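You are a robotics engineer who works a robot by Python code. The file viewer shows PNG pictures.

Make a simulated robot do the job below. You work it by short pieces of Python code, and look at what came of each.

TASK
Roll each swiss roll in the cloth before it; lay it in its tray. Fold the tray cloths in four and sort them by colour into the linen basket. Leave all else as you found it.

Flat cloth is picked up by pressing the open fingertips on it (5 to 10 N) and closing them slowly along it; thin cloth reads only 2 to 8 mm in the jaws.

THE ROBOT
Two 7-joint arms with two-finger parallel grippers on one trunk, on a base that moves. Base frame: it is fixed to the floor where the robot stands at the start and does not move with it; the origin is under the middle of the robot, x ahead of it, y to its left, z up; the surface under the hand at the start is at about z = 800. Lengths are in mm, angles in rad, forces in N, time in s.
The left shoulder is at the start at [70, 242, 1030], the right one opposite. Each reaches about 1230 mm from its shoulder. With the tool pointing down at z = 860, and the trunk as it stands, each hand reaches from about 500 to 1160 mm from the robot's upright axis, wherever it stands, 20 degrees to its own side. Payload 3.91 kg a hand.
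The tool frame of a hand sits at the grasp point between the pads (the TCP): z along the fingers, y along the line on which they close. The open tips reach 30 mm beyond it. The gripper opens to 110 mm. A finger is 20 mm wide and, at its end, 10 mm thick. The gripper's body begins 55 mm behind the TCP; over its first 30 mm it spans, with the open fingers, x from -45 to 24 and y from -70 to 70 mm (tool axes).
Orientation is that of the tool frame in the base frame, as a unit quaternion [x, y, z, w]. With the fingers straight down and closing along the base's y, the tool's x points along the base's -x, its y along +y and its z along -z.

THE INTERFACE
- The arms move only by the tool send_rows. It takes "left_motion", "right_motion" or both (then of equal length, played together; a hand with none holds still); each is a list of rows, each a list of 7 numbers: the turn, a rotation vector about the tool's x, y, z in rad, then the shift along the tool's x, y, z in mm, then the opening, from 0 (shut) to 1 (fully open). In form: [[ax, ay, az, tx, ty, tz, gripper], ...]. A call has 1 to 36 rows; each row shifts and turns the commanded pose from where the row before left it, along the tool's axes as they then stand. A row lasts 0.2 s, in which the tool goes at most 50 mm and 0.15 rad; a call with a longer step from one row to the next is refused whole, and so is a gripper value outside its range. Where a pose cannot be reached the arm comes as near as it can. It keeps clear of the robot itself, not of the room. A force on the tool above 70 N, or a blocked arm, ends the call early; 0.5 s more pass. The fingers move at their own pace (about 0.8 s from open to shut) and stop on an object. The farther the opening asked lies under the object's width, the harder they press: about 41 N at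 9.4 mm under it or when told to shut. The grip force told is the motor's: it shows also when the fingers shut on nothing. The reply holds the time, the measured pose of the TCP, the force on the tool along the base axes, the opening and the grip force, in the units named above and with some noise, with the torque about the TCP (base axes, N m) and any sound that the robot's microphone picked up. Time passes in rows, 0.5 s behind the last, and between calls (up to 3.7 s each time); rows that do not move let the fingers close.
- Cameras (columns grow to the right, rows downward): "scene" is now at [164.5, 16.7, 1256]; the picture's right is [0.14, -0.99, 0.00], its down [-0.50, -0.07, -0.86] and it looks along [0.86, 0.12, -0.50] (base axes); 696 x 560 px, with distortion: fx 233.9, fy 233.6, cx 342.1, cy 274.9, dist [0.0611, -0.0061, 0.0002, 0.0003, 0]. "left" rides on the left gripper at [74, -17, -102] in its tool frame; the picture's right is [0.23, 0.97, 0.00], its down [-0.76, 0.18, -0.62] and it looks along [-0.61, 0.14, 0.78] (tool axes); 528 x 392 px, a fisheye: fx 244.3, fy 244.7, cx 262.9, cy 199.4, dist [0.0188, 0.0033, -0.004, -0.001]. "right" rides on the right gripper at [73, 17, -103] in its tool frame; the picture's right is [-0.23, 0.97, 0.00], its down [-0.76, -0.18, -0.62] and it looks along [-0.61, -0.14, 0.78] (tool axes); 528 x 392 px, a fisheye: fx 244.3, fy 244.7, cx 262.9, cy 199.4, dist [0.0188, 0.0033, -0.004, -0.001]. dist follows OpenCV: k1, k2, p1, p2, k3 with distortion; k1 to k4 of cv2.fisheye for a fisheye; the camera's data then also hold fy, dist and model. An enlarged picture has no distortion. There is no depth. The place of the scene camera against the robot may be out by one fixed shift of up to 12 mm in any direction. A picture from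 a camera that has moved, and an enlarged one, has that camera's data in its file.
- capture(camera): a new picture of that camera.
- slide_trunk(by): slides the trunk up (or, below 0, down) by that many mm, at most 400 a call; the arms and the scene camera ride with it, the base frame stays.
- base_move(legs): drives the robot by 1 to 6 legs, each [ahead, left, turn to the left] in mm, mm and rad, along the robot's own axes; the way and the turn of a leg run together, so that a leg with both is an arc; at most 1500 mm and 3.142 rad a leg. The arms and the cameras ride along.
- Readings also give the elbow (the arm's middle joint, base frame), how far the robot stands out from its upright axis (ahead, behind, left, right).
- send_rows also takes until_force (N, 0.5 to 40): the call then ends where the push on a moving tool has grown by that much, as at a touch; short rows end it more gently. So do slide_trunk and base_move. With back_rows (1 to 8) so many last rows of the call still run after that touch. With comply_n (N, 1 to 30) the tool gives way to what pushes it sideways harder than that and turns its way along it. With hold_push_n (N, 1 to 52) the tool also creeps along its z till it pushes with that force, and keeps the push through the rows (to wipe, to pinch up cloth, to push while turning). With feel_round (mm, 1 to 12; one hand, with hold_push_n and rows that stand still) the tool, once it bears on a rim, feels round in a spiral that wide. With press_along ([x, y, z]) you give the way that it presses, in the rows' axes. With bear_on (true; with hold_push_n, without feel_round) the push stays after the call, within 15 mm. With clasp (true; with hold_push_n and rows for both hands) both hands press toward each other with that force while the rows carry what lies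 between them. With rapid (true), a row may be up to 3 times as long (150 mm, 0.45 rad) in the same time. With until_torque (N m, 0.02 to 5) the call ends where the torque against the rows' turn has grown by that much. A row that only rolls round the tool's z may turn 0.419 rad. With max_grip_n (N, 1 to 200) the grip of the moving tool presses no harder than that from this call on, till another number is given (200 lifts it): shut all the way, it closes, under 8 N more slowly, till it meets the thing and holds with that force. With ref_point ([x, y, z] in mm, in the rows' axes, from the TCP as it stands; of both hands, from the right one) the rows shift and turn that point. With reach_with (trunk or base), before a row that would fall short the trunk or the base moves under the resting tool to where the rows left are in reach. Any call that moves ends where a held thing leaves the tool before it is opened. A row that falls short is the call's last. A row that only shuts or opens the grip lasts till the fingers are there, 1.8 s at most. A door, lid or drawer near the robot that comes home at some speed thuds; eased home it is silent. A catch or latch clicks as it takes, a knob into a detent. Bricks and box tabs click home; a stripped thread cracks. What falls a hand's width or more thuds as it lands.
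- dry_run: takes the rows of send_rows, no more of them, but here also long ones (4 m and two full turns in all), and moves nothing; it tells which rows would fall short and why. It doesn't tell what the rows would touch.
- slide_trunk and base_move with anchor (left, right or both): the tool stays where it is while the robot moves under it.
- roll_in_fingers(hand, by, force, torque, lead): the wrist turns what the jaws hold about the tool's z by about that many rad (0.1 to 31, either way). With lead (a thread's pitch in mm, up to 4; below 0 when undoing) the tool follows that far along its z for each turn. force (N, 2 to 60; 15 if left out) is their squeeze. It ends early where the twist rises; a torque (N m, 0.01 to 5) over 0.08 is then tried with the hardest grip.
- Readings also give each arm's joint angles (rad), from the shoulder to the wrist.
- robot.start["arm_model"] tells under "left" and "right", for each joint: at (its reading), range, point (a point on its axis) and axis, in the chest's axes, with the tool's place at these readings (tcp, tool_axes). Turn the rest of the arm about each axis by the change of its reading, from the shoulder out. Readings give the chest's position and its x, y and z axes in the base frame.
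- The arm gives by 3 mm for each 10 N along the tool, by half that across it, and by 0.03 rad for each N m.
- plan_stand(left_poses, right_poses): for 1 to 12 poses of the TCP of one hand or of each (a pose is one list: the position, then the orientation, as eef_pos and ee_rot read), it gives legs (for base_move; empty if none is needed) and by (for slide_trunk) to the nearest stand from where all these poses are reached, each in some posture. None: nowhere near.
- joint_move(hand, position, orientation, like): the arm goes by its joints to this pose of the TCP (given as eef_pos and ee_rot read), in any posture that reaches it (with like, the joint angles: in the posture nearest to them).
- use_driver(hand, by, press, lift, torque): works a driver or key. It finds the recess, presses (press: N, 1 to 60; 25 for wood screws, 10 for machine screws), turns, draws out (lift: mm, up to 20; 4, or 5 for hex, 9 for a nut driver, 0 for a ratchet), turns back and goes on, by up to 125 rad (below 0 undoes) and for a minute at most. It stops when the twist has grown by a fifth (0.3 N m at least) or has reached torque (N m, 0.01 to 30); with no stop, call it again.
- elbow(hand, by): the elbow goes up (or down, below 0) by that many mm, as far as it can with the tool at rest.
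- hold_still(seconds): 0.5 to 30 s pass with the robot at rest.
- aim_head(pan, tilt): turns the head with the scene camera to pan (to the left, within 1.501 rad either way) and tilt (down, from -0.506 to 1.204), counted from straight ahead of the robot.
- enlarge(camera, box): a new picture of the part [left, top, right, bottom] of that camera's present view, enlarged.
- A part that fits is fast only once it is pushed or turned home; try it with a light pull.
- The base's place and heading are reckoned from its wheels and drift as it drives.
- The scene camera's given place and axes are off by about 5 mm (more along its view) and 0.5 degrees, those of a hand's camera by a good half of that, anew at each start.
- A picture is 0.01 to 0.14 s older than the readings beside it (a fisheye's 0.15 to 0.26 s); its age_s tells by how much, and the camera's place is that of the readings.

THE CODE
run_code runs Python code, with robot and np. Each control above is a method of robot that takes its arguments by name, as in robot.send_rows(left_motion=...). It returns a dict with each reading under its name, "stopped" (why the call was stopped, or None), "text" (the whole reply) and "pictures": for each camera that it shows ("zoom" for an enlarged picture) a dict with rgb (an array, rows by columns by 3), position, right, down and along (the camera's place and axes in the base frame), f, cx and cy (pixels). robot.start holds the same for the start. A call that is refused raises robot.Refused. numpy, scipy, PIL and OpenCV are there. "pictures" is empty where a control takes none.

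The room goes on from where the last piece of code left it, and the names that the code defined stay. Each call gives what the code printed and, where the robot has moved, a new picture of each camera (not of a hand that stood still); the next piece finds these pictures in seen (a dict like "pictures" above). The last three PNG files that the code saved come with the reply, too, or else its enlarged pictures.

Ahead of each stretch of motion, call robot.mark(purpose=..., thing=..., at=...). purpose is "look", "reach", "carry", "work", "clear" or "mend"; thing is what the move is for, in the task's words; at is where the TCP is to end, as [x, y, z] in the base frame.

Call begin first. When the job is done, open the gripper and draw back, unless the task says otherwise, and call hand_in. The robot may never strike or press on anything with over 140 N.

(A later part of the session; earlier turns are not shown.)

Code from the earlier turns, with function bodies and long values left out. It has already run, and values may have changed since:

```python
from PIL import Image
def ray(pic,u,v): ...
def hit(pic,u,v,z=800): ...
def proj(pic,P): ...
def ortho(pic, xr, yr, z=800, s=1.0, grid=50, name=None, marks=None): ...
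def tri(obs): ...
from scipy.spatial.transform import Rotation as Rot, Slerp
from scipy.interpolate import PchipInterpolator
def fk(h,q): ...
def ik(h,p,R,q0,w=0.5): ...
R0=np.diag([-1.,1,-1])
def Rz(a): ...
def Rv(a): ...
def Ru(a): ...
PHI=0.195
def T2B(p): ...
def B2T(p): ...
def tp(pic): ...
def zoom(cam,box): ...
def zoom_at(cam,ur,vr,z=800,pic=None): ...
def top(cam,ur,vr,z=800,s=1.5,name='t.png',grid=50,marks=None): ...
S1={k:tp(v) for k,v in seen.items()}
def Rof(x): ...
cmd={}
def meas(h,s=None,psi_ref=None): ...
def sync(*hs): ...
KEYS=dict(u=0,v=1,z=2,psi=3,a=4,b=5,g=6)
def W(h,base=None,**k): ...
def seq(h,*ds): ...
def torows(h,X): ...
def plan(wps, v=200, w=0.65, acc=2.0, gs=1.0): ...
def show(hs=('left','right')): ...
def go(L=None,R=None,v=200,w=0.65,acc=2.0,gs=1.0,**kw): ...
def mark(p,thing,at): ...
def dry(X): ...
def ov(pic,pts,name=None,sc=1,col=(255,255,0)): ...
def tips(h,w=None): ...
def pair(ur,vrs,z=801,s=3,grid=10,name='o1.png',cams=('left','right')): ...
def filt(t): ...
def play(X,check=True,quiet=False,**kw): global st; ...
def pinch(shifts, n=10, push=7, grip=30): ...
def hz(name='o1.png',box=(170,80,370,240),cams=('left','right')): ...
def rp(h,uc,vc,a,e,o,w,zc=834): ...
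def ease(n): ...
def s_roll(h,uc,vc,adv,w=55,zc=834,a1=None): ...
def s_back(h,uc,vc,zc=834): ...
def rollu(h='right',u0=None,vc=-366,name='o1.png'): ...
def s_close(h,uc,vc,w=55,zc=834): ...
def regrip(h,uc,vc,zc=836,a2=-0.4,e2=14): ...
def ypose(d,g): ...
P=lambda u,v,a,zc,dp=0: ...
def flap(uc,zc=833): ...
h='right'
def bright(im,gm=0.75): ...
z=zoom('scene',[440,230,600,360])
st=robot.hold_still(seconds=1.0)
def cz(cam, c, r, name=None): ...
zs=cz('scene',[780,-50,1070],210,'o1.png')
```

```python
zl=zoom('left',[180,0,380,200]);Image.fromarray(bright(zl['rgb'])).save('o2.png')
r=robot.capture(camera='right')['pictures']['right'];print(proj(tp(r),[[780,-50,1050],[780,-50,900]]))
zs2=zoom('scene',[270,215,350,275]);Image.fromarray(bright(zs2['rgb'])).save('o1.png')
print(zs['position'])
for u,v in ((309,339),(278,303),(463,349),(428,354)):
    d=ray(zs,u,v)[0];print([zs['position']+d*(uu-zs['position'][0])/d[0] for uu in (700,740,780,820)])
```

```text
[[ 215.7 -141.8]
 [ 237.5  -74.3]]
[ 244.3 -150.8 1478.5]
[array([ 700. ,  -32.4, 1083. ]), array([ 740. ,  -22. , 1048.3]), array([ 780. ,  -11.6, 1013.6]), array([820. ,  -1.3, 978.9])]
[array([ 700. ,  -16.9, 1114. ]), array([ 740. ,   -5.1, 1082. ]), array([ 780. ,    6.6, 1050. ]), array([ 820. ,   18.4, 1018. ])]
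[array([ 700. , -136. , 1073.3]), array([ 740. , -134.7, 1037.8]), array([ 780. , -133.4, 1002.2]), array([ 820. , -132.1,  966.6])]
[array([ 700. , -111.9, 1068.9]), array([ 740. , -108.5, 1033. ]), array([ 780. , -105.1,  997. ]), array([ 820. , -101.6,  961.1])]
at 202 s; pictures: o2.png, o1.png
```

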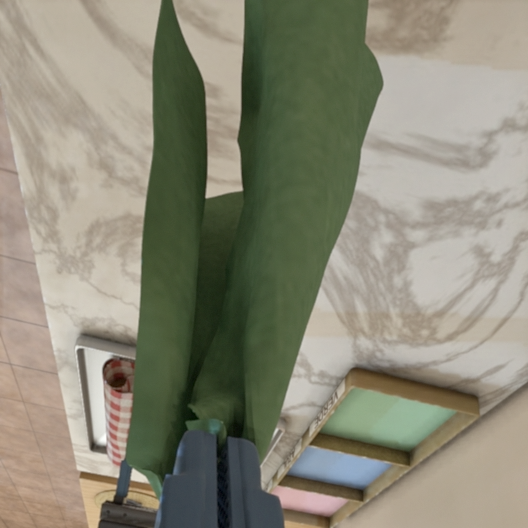

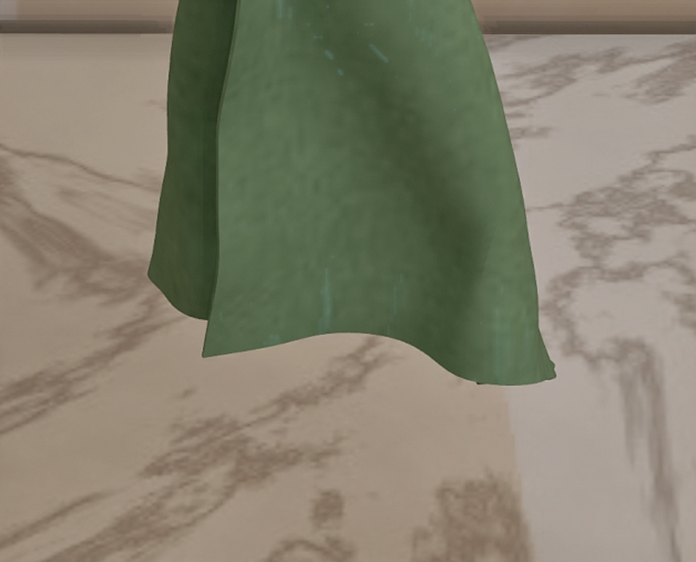

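```python
KEYS['y']=7
for k in cmd: cmd[k]=np.r_[cmd[k][:7],0.0]
def Rof(x): return Rz(x[7])@Rv(x[4])@Ru(x[5])@Rz(x[3])@R0
def measR(h): return Rz(-PHI)@Rot.from_quat(st[h+'_ee_rot']).as_matrix()
def meas(h):
    m=cmd[h].copy();m[:3]=B2T(st[h+'_eef_pos']);return m
def sync(*hs):
    for h in hs or ('left','right'): cmd[h]=meas(h)
def show(hs=('left','right')):
    for h in hs:
        m=meas(h);re=Rot.from_matrix(measR(h)@Rof(cmd[h]).T).magnitude()
        print(h,m[:3],'ang',np.array2string(m[[3,4,5,7]],precision=2),'err',m[:3]-cmd[h][:3],round(re,3),'w',st[h+'_width'],'gf',st[h+'_grip_force'],'F',B2T(st[h+'_contact_force']),'q',np.array2string(np.array(st[h+'_joint angles']),precision=2))
def tips(h,w=None):
    m=meas(h);R=measR(h);w=st[h+'_width'] if w is None else w
    return np.array([m[:3]+R@[x,s*w/2,z] for x in (-10,10) for s in(-1,1) for z in (30,15,0,-15,-30)])
def plan(wps,v=200,w=0.65,acc=2.0,gs=1.0):
    hs=list(wps);P={h:np.array([cmd[h]]+list(wps[h])) for h in hs}
    def dt(A):
        D=np.diff(A,axis=0);Rs=Rot.from_matrix(np.array([Rof(x) for x in A]))
        return np.maximum.reduce([np.linalg.norm(D[:,:3],axis=1)/v,(Rs[1:]*Rs[:-1].inv()).magnitude()/w,np.abs(D[:,6])/gs])
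    s=np.r_[0,np.cumsum(np.maximum(np.max([dt(P[h]) for h in hs],axis=0),1e-3))]
    F={h:PchipInterpolator(s,P[h],axis=0) for h in hs}
    ss=np.linspace(0,s[-1],400)
    c=np.r_[0,np.cumsum(np.maximum(np.max([dt(F[h](ss)) for h in hs],axis=0),1e-7))]
    n=max(2,int(np.ceil(c[-1]/0.2+acc)))
    k=np.arange(n)+0.5;sp=np.minimum(1,np.minimum(k,n-k)/acc) if acc>0 else np.ones(n)
    f=np.cumsum(sp)/sp.sum()
    sq=np.interp(f*c[-1],c,ss)
    return {h:F[h](sq) for h in hs}
sync()
mark('reach','green tray cloth, second corner',[770,-97,1040])
go(L=[dict(psi=0.8,b=-0.3,v=-45,z=1285)],R=[dict(u=660,v=-215,z=1065,b=1.4,y=-0.7,g=0.35)],acc=3,max_grip_n=40)
st=robot.hold_still(seconds=0.8)
zs=cz('scene',[780,-50,1090],200,'o1.png')
zr=cz('right',[780,-70,1050],140,'o2.png')
```

```text
t 207.1 rows 22
left [ 779.8  -45.7 1285.6] ang [ 0.8  0.  -0.3  0. ] err [-0.7 -0.7  0.6] 0.004 w 2.1 gf 40.7 F [ 0.2 -0.  -0.2] q [ 1.62  0.77 -1.24  1.96  1.84 -1.61  2.04]
right [ 659.5 -216.7 1064.1] ang [-1.57  0.    1.4  -0.7 ] err [-0.5 -1.7 -0.9] 0.008 w 38.9 gf 0.1 F [ 1.   0.2 -0.5] q [ 0.52  0.94 -0.9   2.47 -2.86  0.57  0.71]
at 208 s; pictures: scene, right, left, o1.png, o2.png
```

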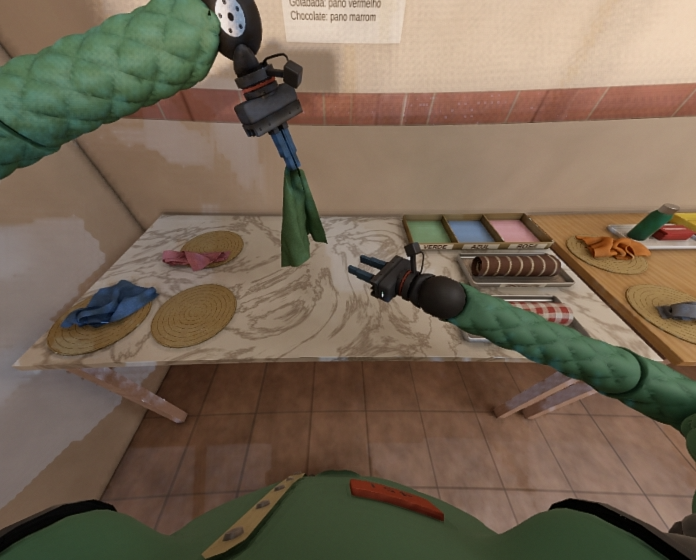

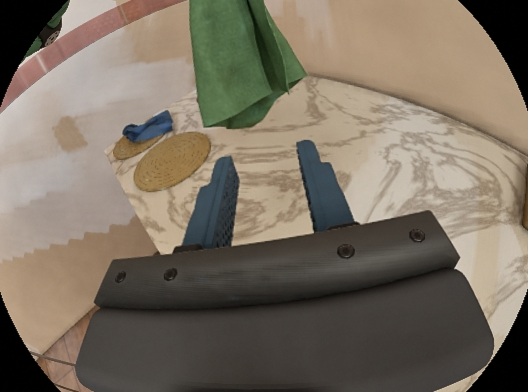

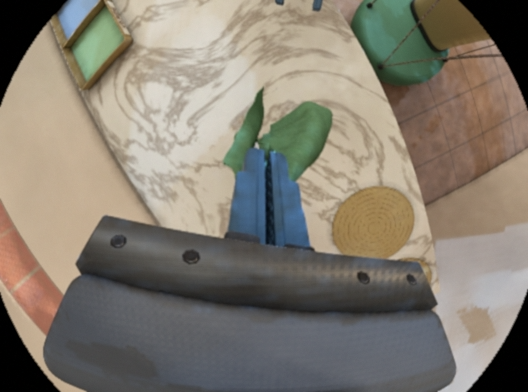

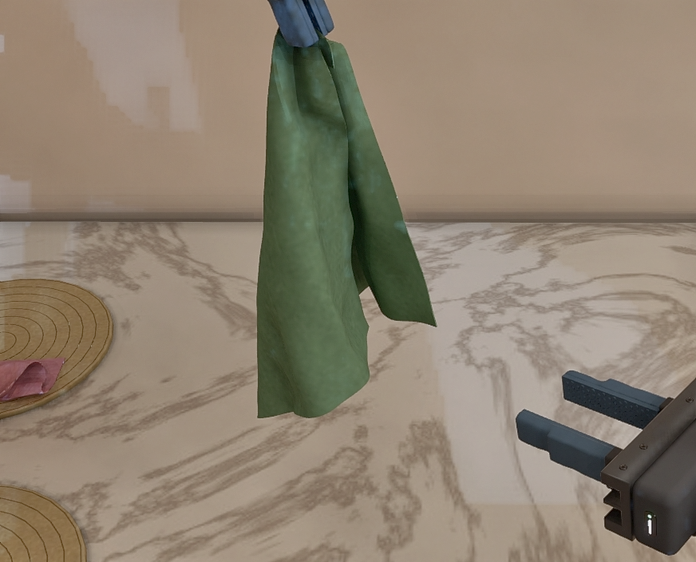

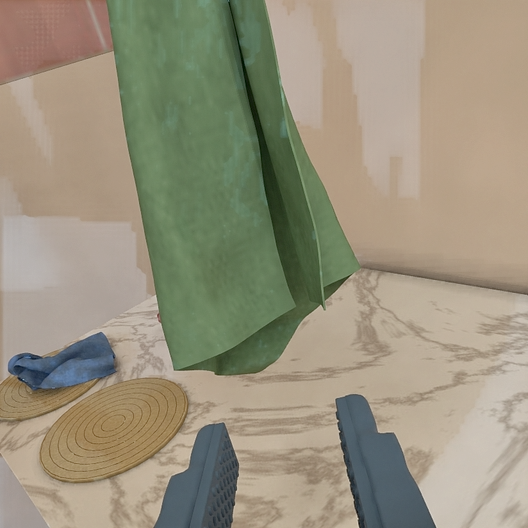

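```python
zl=zoom('left',[200,70,350,190]);Image.fromarray(bright(zl['rgb'])).save('o1.png')
def fix(p):
    q=dict(p);q['position']=p['position']+np.array([-5,-8,0]);return q
print('E',tri([(fix(zs),436,326),(zr,324,310)]))
print('F',tri([(fix(zs),369,330),(zr,296,306)]))
print('E3',tri([(tp(seen['left']),263,88),(zr,324,310)]))
print('edge',tri([(fix(zs),405,225),(zr,304,195)]))
# check of the scene camera against the right finger tip
print(proj(fix(zs),tips('right')[::5]))
```

```text
E (array([ 781.3, -117.5, 1044.9]), [0.2, 0.2])
F (array([ 804.7,  -63. , 1024.7]), [1.5, 1.5])
E3 (array([ 782.2, -116.4, 1044.1]), [0.1, 0.1])
edge (array([ 808.1,  -94.2, 1103.7]), [10.7, 10.7])
[[527.7 433.7]
 [562.9 402.3]
 [524.1 410. ]
 [560.2 378.7]]
at 208 s; pictures: o1.png
```

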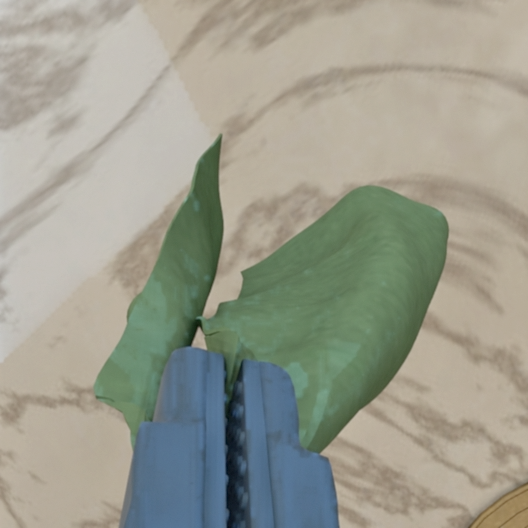

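```python
E=np.array([781.5,-117,1044.5])
sync('right')
x=W('right',y=-0.74,b=1.38);R=Rof(x)
p=E+13*R[:,0]-8*R[:,2];p0=p-60*R[:,2]
mark('reach','green tray cloth, second corner',p)
go(R=[dict(u=p0[0],v=p0[1],z=p0[2],y=-0.74,b=1.38,g=0.3),dict(u=p[0],v=p[1],z=p[2])],v=130)
hz(cams=('right',),box=(170,40,370,240))
```

```text
t 210.6 rows 8
right [ 777.5 -119.  1058.4] ang [-1.57  0.    1.38 -0.74] err [-0.4  1.9 -0.4] 0.01 w 33.0 gf 0.2 F [ 0.2  0.3 -0.2] q [ 0.56  0.56 -0.81  2.21 -2.72  0.73  0.41]
at 211 s; pictures: scene, right, o1.png
```

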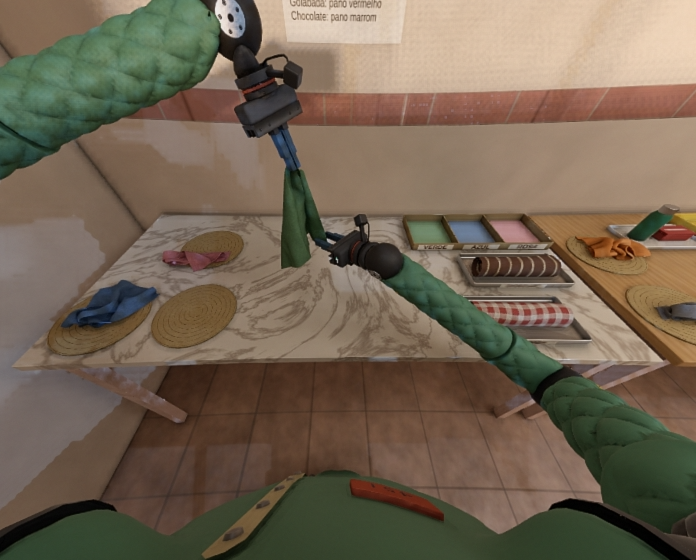

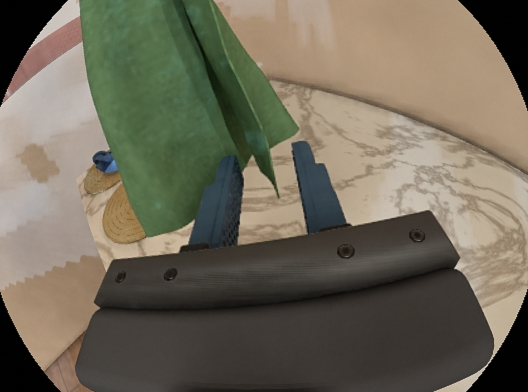

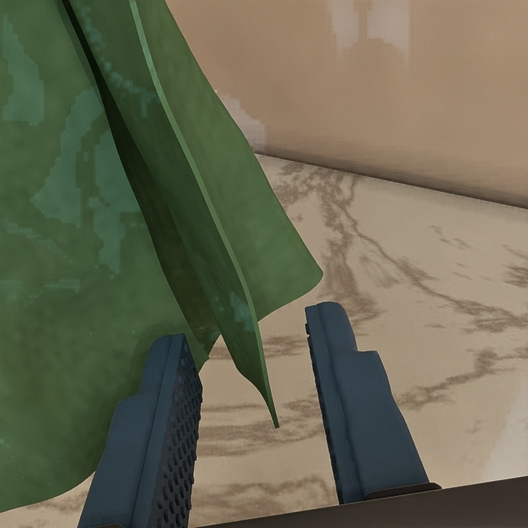

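```python
play({'right':[W('right',g=0)]},check=False,max_grip_n=40)
sync()
def tip(x,d=22): return x[:3]+d*Rof(x)[:,2]
def TW(h,t,base=None,d=22,**k):
    x=W(h,base,**k);x[:3]=np.array(t,float)-d*Rof(x)[:,2];return x
print(tip(cmd['left']),tip(cmd['right']))
Lw=[TW('left',[785,-40,1215],psi=0.1,b=-0.3),TW('left',[790,-50,1140],psi=-0.8,b=-0.3),TW('left',[790,-85,1095],psi=-np.pi/2,b=-0.25)]
Rw=[TW('right',[785,-170,1070],b=1.1,y=-0.5),TW('right',[788,-238,1085],b=0.7,y=-0.2),TW('right',[790,-290,1095],b=0.3,y=0)]
X=plan({'left':Lw,'right':Rw},acc=3)
print([round(np.linalg.norm(tip(a)-tip(b))) for a,b in zip(X['left'],X['right'])]);print(dry(X))
```

```text
t 211.4 rows 1
right [ 775.7 -118.8 1057.7] ang [-1.57  0.    1.38 -0.74] err [-2.1  2.2 -1.1] 0.011 w 2.0 gf 41.1 F [ 0.8  0.6 -0.4] q [ 0.56  0.56 -0.81  2.22 -2.72  0.73  0.41]
[ 779.6  -49.8 1262.1] [ 790.3 -102.8 1053.5]
[214, 211, 207, 203, 199, 197, 195, 193, 192, 190, 190, 191, 192, 195, 198, 201, 202, 204, 204, 205, 205, 205]
every row is in reach
at 212 s; pictures: scene, right
```

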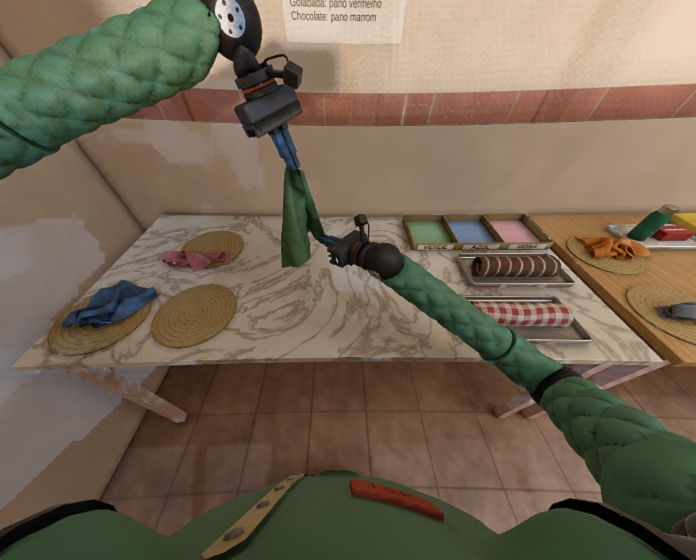

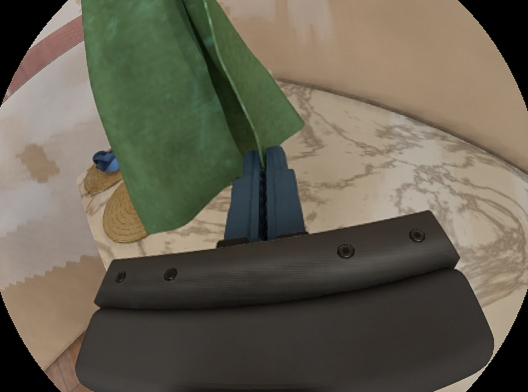

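```python
mark('work','green tray cloth',Rw[-1])
play(X,check=False)
zs=cz('scene',[790,-190,990],190,'o1.png')
```

```text
t 217.2 rows 22
left [ 789.6  -81.3 1118.3] ang [-1.57  0.   -0.25  0.  ] err [-0.4 -1.8  2. ] 0.004 w 2.1 gf 41.1 F [-0.5 -1.   0.4] q [ 1.39  0.72 -1.28  1.99  1.58 -1.54 -0.31]
right [ 791.9 -298.3 1118.1] ang [-1.57  0.    0.3  -0.  ] err [ 1.9 -1.8  2.1] 0.005 w 2.0 gf 41.1 F [ 0.8 -0.9 -0.1] q [ 1.29  0.83 -1.16  2.01 -1.54  1.55 -0.45]
at 217 s; pictures: scene, right, left, o1.png
```

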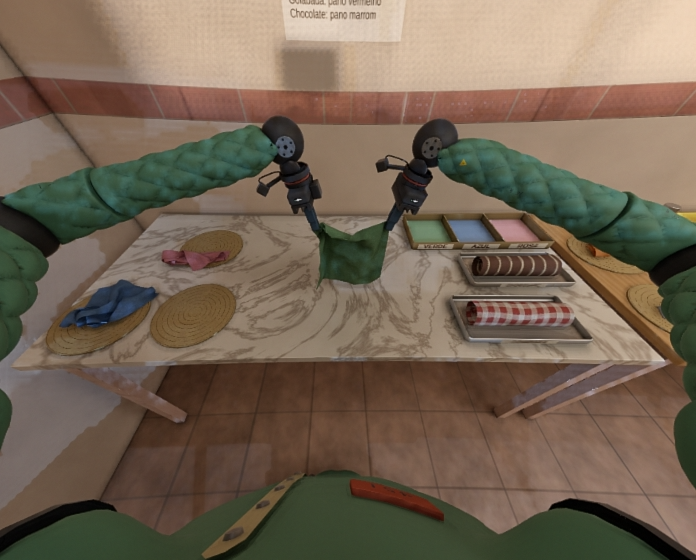

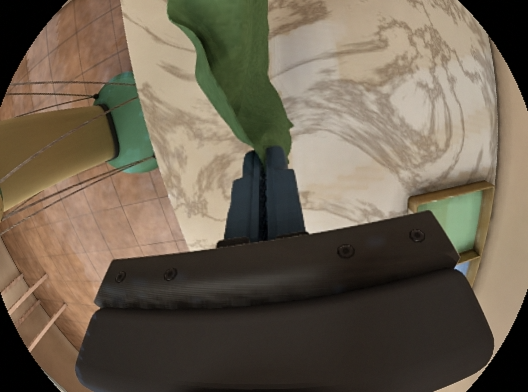

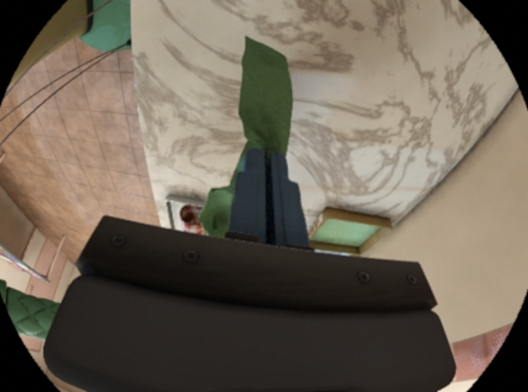

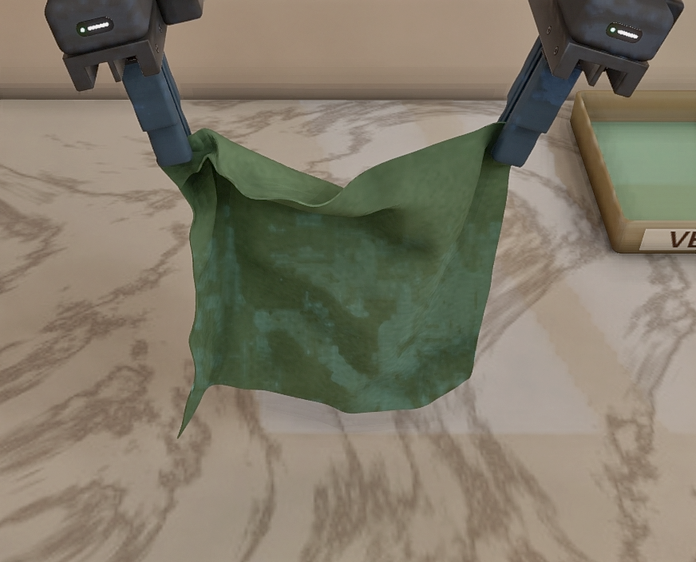

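```python
sync()
X={'left':[W('left',dv=3*k) for k in range(1,9)],'right':[W('right',dv=-3*k) for k in range(1,9)]}
play(X,until_force=2.5)
print(np.linalg.norm(tip(meas('left'))-tip(meas('right'))))
zs=cz('scene',[790,-190,990],190,'o1.png')
```

```text
>> stopped in row 8 (left hand): the force on the tool changed by as much as was asked; the commanded pose now lies on the row's line, as far along as the tool got
STOPPED stopped in row 8 (left hand): the force on the tool changed by as much as was asked; the commanded pose now lies on the row's line, as far along as the tool got
t 220.4 rows 8
left [ 790.1  -57.5 1118. ] ang [-1.57  0.   -0.25  0.  ] err [0. 0. 0.] 0.002 w 2.1 gf 41.6 F [-0.1 -2.4  0.3] q [ 1.38  0.76 -1.27  2.    1.59 -1.54 -0.34]
right [ 790.8 -319.  1116.9] ang [-1.57  0.    0.3  -0.  ] err [0. 0. 0.] 0.005 w 2.0 gf 41.4 F [ 0.3  2.3 -1.1] q [ 1.28  0.87 -1.15  2.01 -1.53  1.55 -0.48]
249.5387202716536
at 220 s; pictures: scene, right, left, o1.png
```

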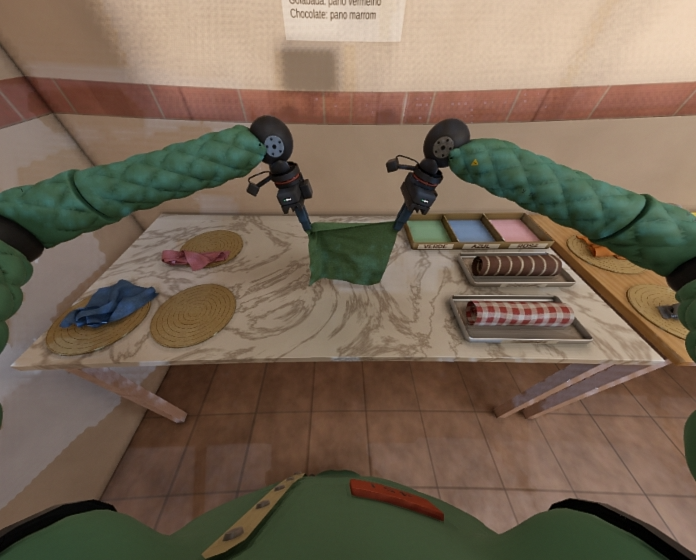

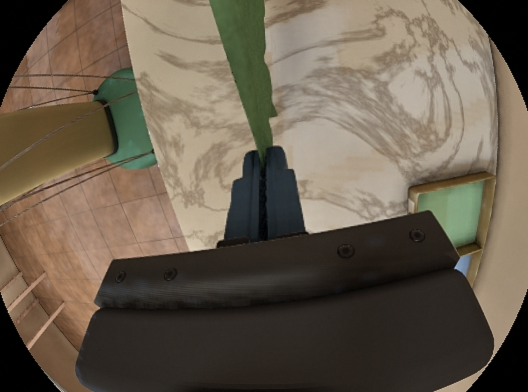

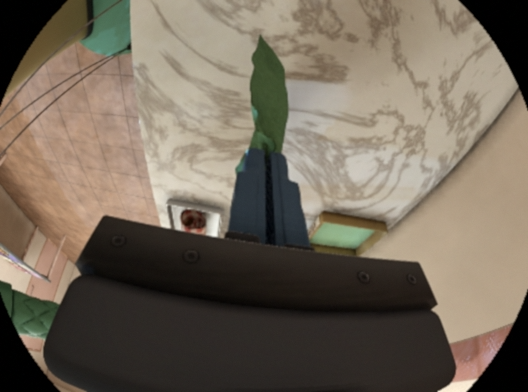

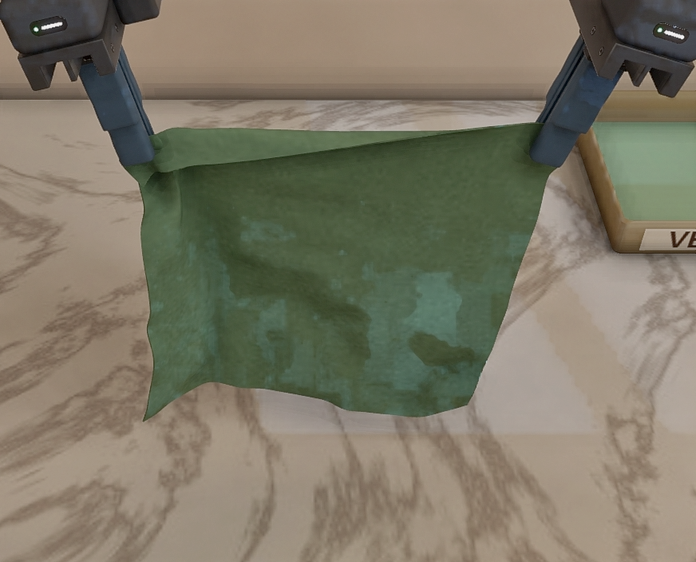

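```python
def onplane(pic,u,v,uu):
    d=ray(pic,u,v)[0];p=pic['position'];return p+d*(uu-p[0])/d[0]
print(onplane(fix(zs),468,404,790),onplane(fix(zs),145,421,760),onplane(fix(zs),345,410,790),tip(cmd['left']),tip(cmd['right']))
vL,vR=-65,-311
def both(pts,vL,vR):
    return {'left':[TW('left',[u,vL,z],a=a,b=-b) for u,z,a,b in pts],'right':[TW('right',[u,vR,z],a=a,b=b) for u,z,a,b in pts]}
Wp=both([(870,1092,0,0.15),(900,1075,0,0.1),(860,1048,0,0.05),(790,1000,0,0),(700,918,0.1,0)],vL,vR)
X=plan(Wp,v=110,acc=2);print(dry(X),len(X['left']))
```

```text
[ 790.  -292.9  860.7] [760.  -49.2 877.3] [ 790.  -198.5  854.5] [ 790.1  -62.9 1096.7] [ 790.8 -312.5 1095.9]
every row is in reach 19
at 222 s; pictures: scene
```

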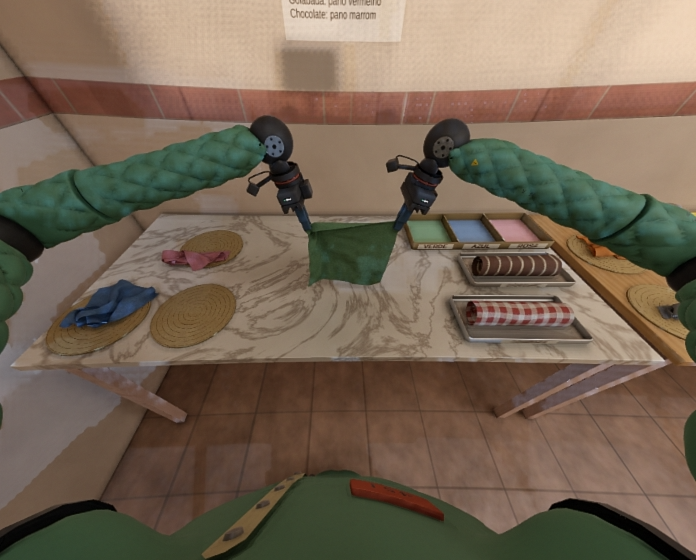

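```python
vL,vR=-66,-309
Wp=both([(870,1085,0,0.15),(905,1062,0,0.1),(870,1036,0,0.05),(800,998,0,0),(700,915,0.1,0)],vL,vR)
mark('work','green tray cloth',Wp['right'][-1])
play(plan(Wp,v=110,acc=2))
def tri3(ur,vr,z=802,s=2,grid=20,name='o1.png',cams=('left','right','scene')):
    ims=[];ps=[]
    for c in cams:
        p=zoom_at(c,ur,vr,z)
        if c=='scene': p=fix(p)
        ps.append(p);ims.append(bright(ortho(p,ur,vr,z,s,grid),0.85))
    Image.fromarray(np.hstack(ims)).save(name);return ps
ps=tri3((660,960),(-360,-20),s=1.5)
```

```text
t 226.6 rows 20
left [701.5 -65.8 936.1] ang [-1.57  0.1   0.    0.  ] err [-0.7  0.2 -0.8] 0.002 w 2.1 gf 41.2 F [-0.3 -0.5 -0.2] q [ 1.24  0.71 -1.49  2.08  1.37 -1.59 -0.2 ]
right [ 704.3 -313.1  937.1] ang [-1.57  0.1   0.   -0.  ] err [ 2.1 -4.1  0.2] 0.012 w 2.0 gf 41.2 F [0.8 0.6 0.2] q [ 1.16  0.84 -1.39  2.11 -1.79  1.63 -0.34]
at 227 s; pictures: scene, right, left, o1.png
```

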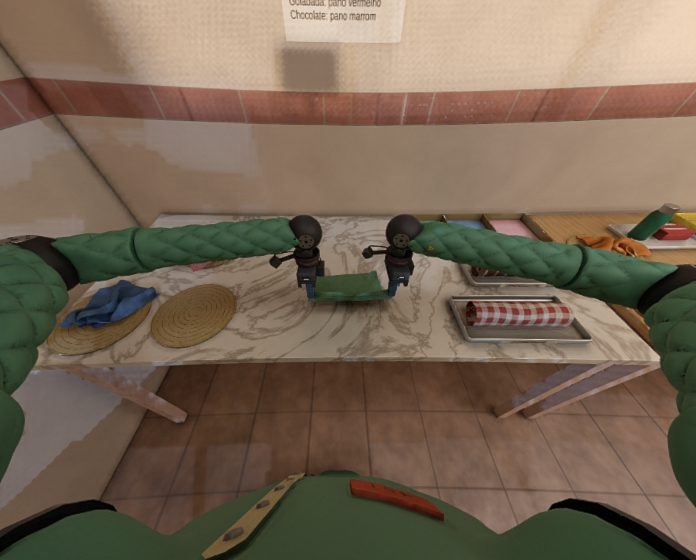

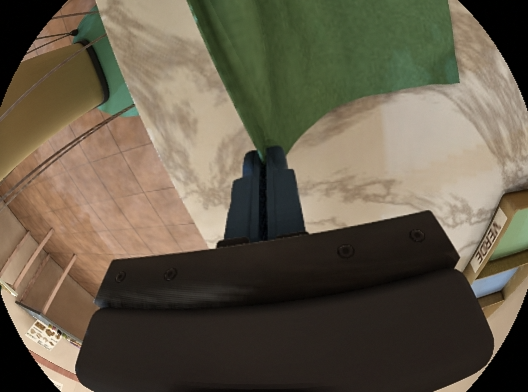

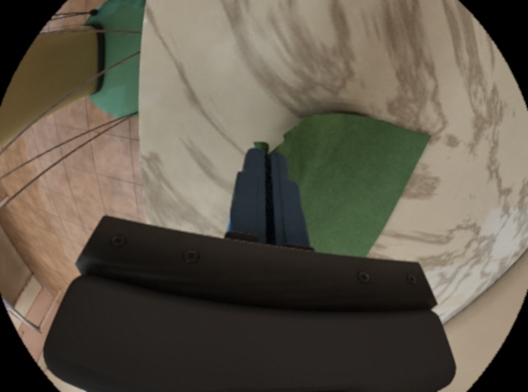

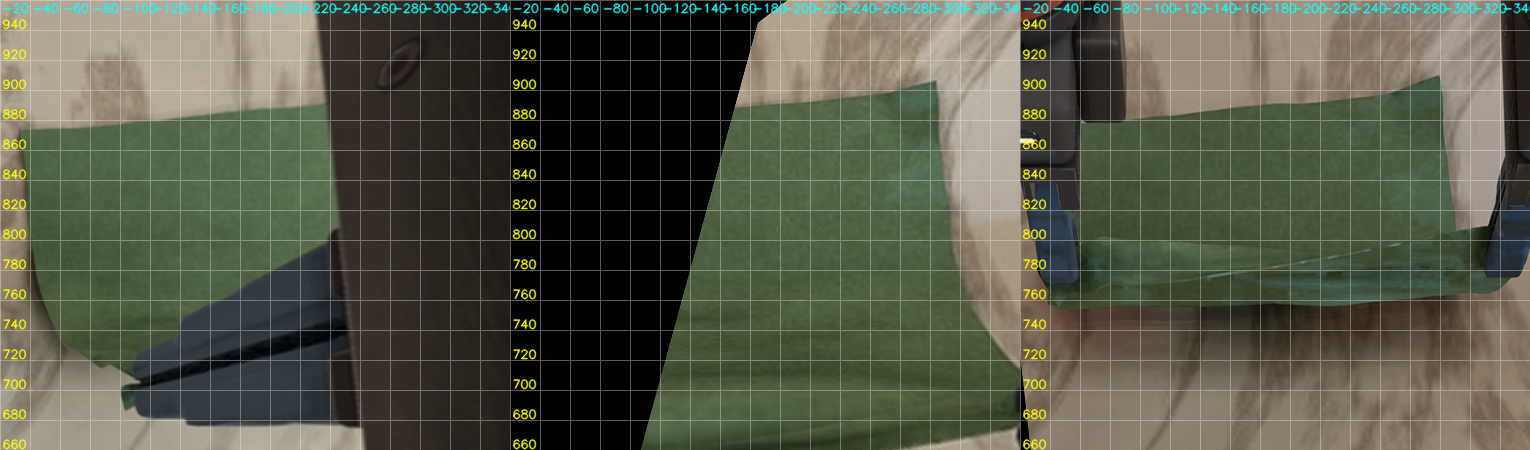

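```python
def foldpath(cL,cR,offL,offR,latL=11,latR=13,aend=0.7,zend=818,sgn=1):
    # cL,cR: lying corners; off*: how far short of the edge each pinch ends
    cL=np.array(cL,float);cR=np.array(cR,float)
    lat=(cL-cR)/np.linalg.norm(cL-cR);ah=np.array([lat[1],-lat[0]]);yaw=np.arctan2(ah[1],ah[0])
    out={}
    for h,c,off,l in (('left',cL,offL,-latL),('right',cR,offR,latR)):
        t0=tip(cmd[h]);l0=(t0[:2]-c)@lat;ws=[]
        for s,z,f in ((135,912,0.25),(75,890,0.55),(30,855,0.85),(0,zend,1)):
            p=c-sgn*ah*(s+off*(0.4+0.6*f))+lat*(l0+(l-l0)*min(1,f*1.3))
            ws.append(TW(h,[p[0],p[1],z],a=sgn*aend*f,b=0,y=yaw*min(1,f*1.3)))
        out[h]=ws
    return out
sync()
Wp=foldpath((874,-34),(903,-302),35,12,latL=12,latR=13)
X=plan(Wp,v=100,acc=2)
print([round(np.linalg.norm(tip(a)-tip(b))) for a,b in zip(X['left'],X['right'])])
mark('work','green tray cloth',Wp['right'][-1])
play(X)
zs=cz('scene',[820,-170,820],170,'o2.png')
hz(box=(130,20,400,240))
```

```text
[247, 246, 246, 246, 246, 246, 246, 246, 245, 245, 245, 246, 246, 246]
t 230.4 rows 14
left [855.7 -48.9 835.3] ang [-1.57  0.7   0.    0.11] err [ 1.2 -0.8  0.5] 0.001 w 2.1 gf 40.6 F [-0.2 -0.6  0. ] q [ 1.17  0.49 -1.47  1.34  1.81 -1.8  -0.58]
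right [ 902.  -286.5  834.2] ang [-1.57  0.7   0.    0.11] err [-1.8  2.3 -0.6] 0.01 w 2.0 gf 41.1 F [-0.1 -0.8  0.1] q [ 1.33  0.42 -1.72  1.17 -1.28  1.81 -0.92]
at 230 s; pictures: scene, right, left, o2.png, o1.png
```

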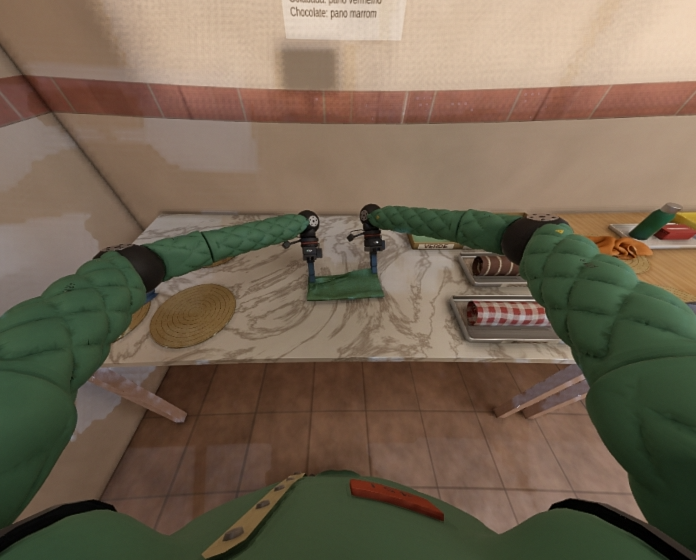

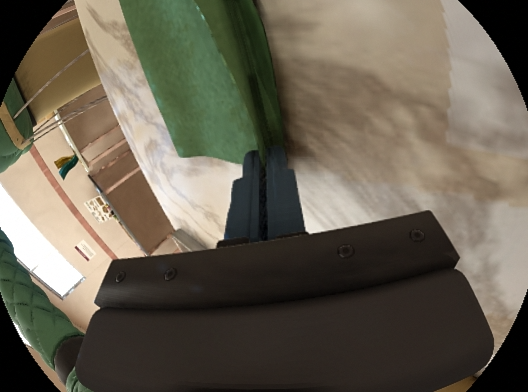

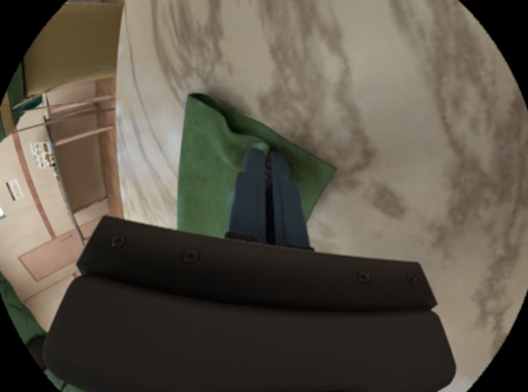

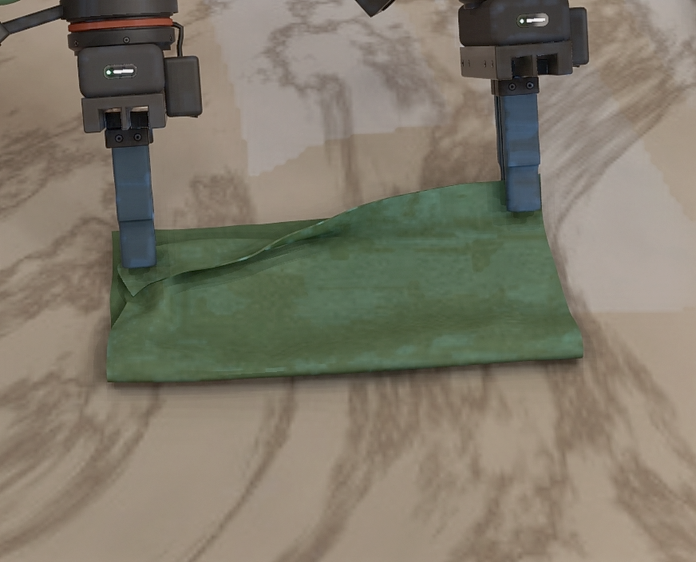

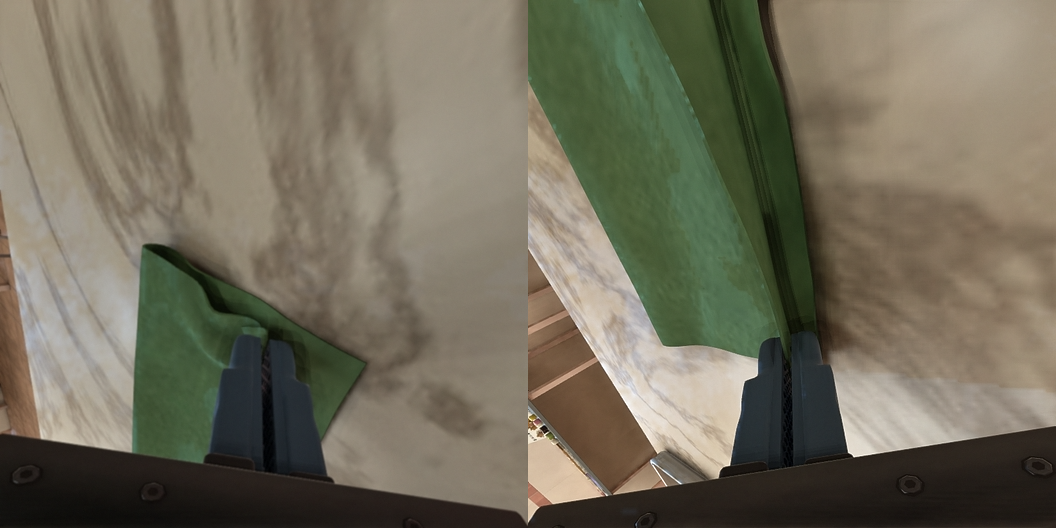

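```python
def TT(h,x=0,y=0,z=0,base=None,**k):
    b=(cmd[h] if base is None else base).copy();b[:3]+=Rof(b)@np.array([x,y,z],float);return W(h,b,**k)
mark('clear','green tray cloth',[940,-280,880])
X={h:[TT(h,y=-2,g=0.15),TT(h,y=-7,g=0.22),TT(h,y=-10,g=0.22),TT(h,y=-10,z=-3,g=0.22),TT(h,y=-9,z=-10,g=0.22),TT(h,y=-6,z=-22,g=0.22),TT(h,y=-2,z=-36,g=0.22),TT(h,y=0,z=-50,g=0.22)] for h in ('left','right')}
play(X,quiet=True)
go(L=[dict(dz=40,du=10,a=0.5),dict(u=880,v=120,z=980,a=0.1,psi=-0.9,y=0)],R=[dict(dz=40,du=0,a=0.5),dict(u=860,v=-190,z=960,a=0,psi=-0.4,g=0.6)])
ps=tri3((700,950),(-350,0),s=2.2,cams=('right','scene'))
zs=cz('scene',[820,-170,820],170,'o2.png')
```

```text
t 237.3 rows 15
left [881.6 118.4 980.2] ang [-0.9  0.1  0.  -0. ] err [ 1.6 -1.6  0.2] 0.001 w 24.4 gf 0.1 F [ 0.  -0.3 -0.3] q [ 1.39  0.86 -1.51  1.73  1.51 -1.57 -0.03]
right [ 859.5 -189.8  960.7] ang [-0.4   0.    0.    0.11] err [-0.5  0.2  0.7] 0.006 w 66.0 gf 0.2 F [ 0.4 -0.3 -0.8] q [ 1.53  0.53 -1.75  1.74 -1.66  1.38 -1.63]
at 237 s; pictures: scene, right, left, o1.png, o2.png
```

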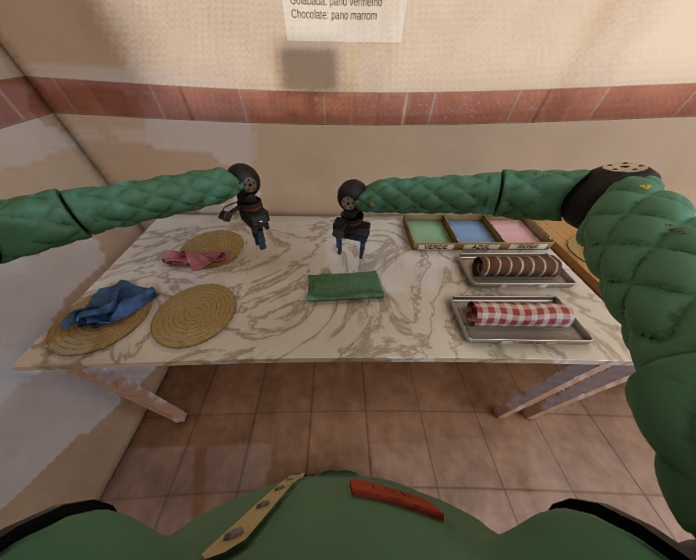

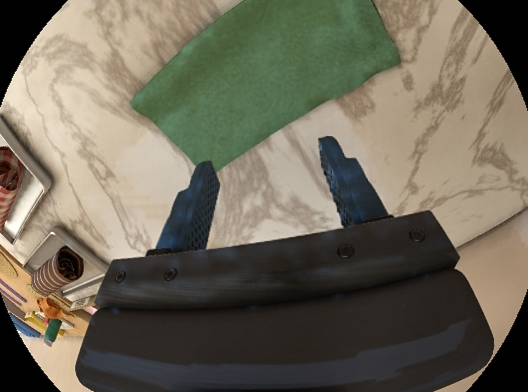

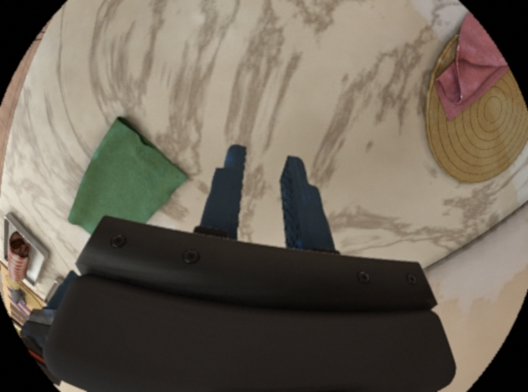

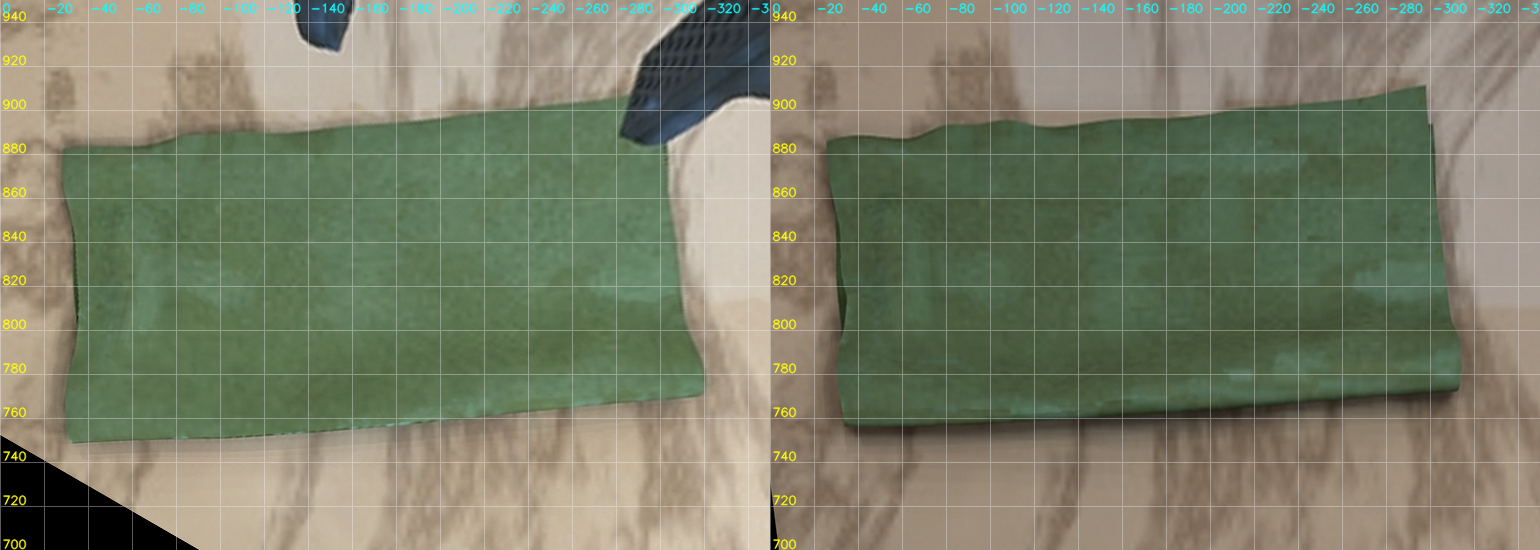

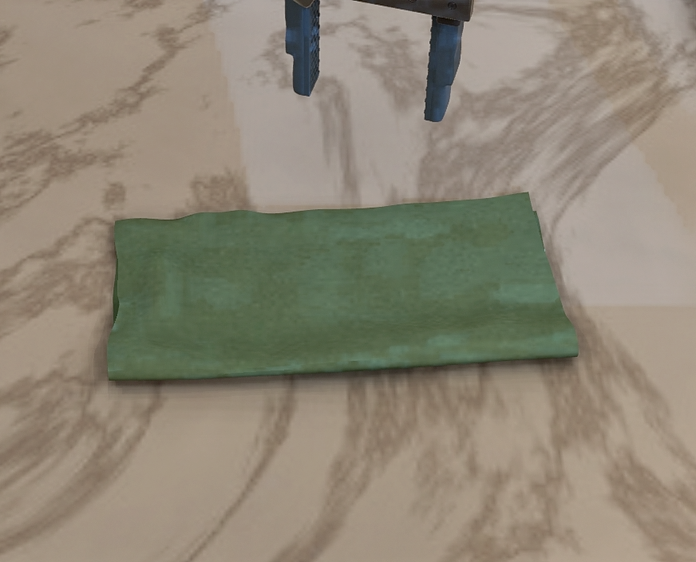

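```python
bs=fix(zoom('scene',[395,195,565,260]));Image.fromarray(bright(bs['rgb'])).resize((1392,1124)).crop((0,250,1392,900)).save('o1.png')
a=[bright(ortho(p,(1000,1330),(-1080,-420),845,1.6,20)) for p in (fix(S1['scene']),S1['right'])]
Image.fromarray(np.vstack(a)).save('o2.png')
```

```text
at 237 s; pictures: o1.png, o2.png
```

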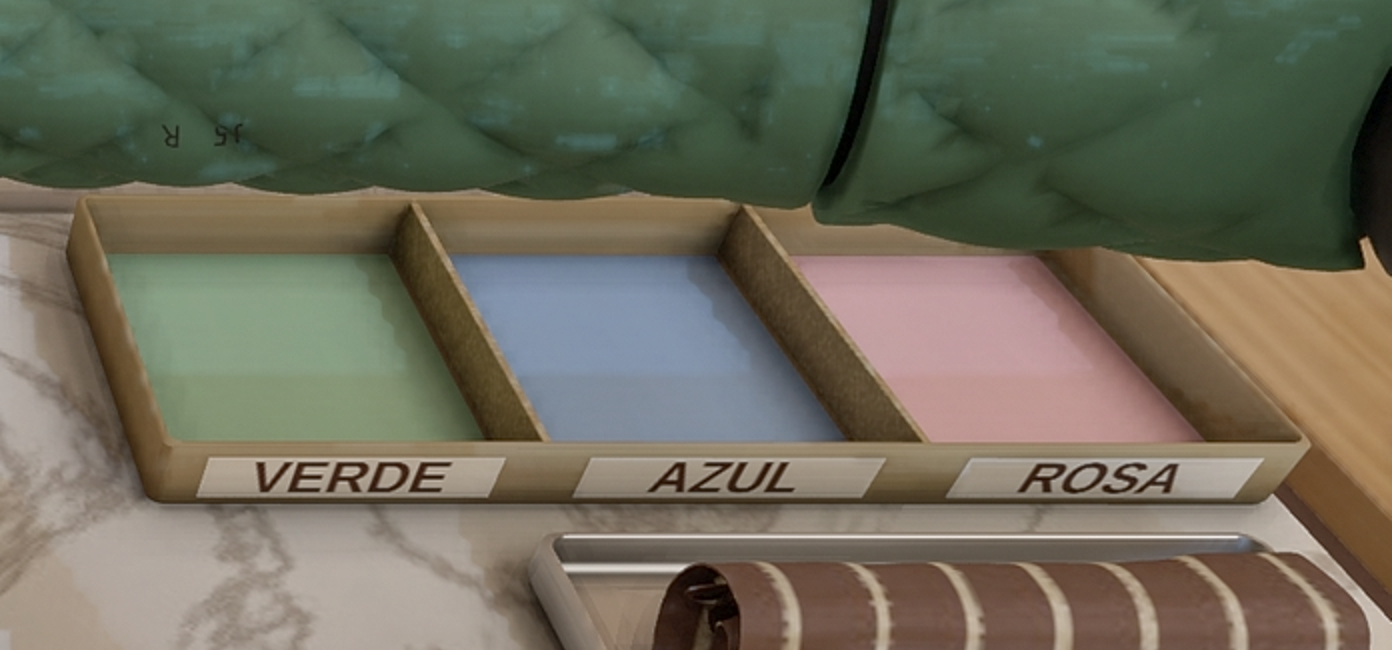

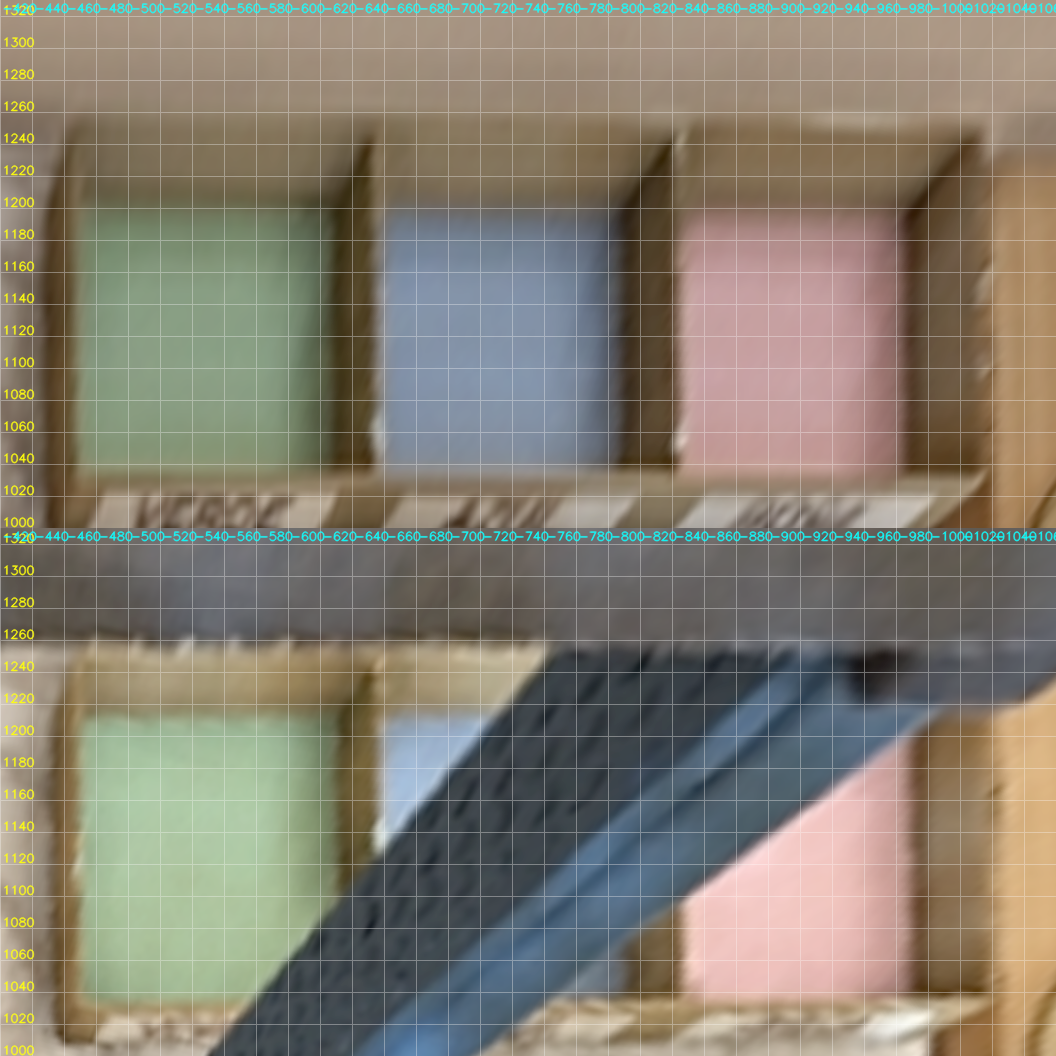

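```python
sync('right');h='right'
mark('reach','green tray cloth',[828,-171,834])
go(R=[dict(u=835,v=-174,z=885,psi=0.0,y=0.085,g=0.45),dict(u=828,v=-171,z=840)],v=130,quiet=True)
play({h:[cmd[h]]*4},check=False,hold_push_n=8)
sync(h)
mark('work','green tray cloth',[828,-171,834])
pinch({h:(1.5,0)},n=10,push=8,grip=40)
zs=cz('scene',[820,-170,820],150,'o2.png')
zl=cz('left',[820,-170,820],130,'o1.png')
```

```text
t 240.8 rows 4
right [ 828.8 -170.2  832.6] ang [0.   0.   0.   0.09] err [ 0.8  0.8 -7.4] 0.007 w 49.7 gf 0.1 F [-0.5 -1.4  9. ] q [ 1.41  0.48 -1.84  1.71 -1.78  1.25 -1.95]
t 269.1 rows 12
right [ 829.6 -170.2  833.5] ang [0.   0.   0.   0.09] err [-0.7  0.   0.9] 0.005 w 3.3 gf 41.0 F [-0.9 -0.4  8.9] q [ 1.41  0.48 -1.84  1.71 -1.78  1.25 -1.95]
at 269 s; pictures: scene, right, o2.png, o1.png
```

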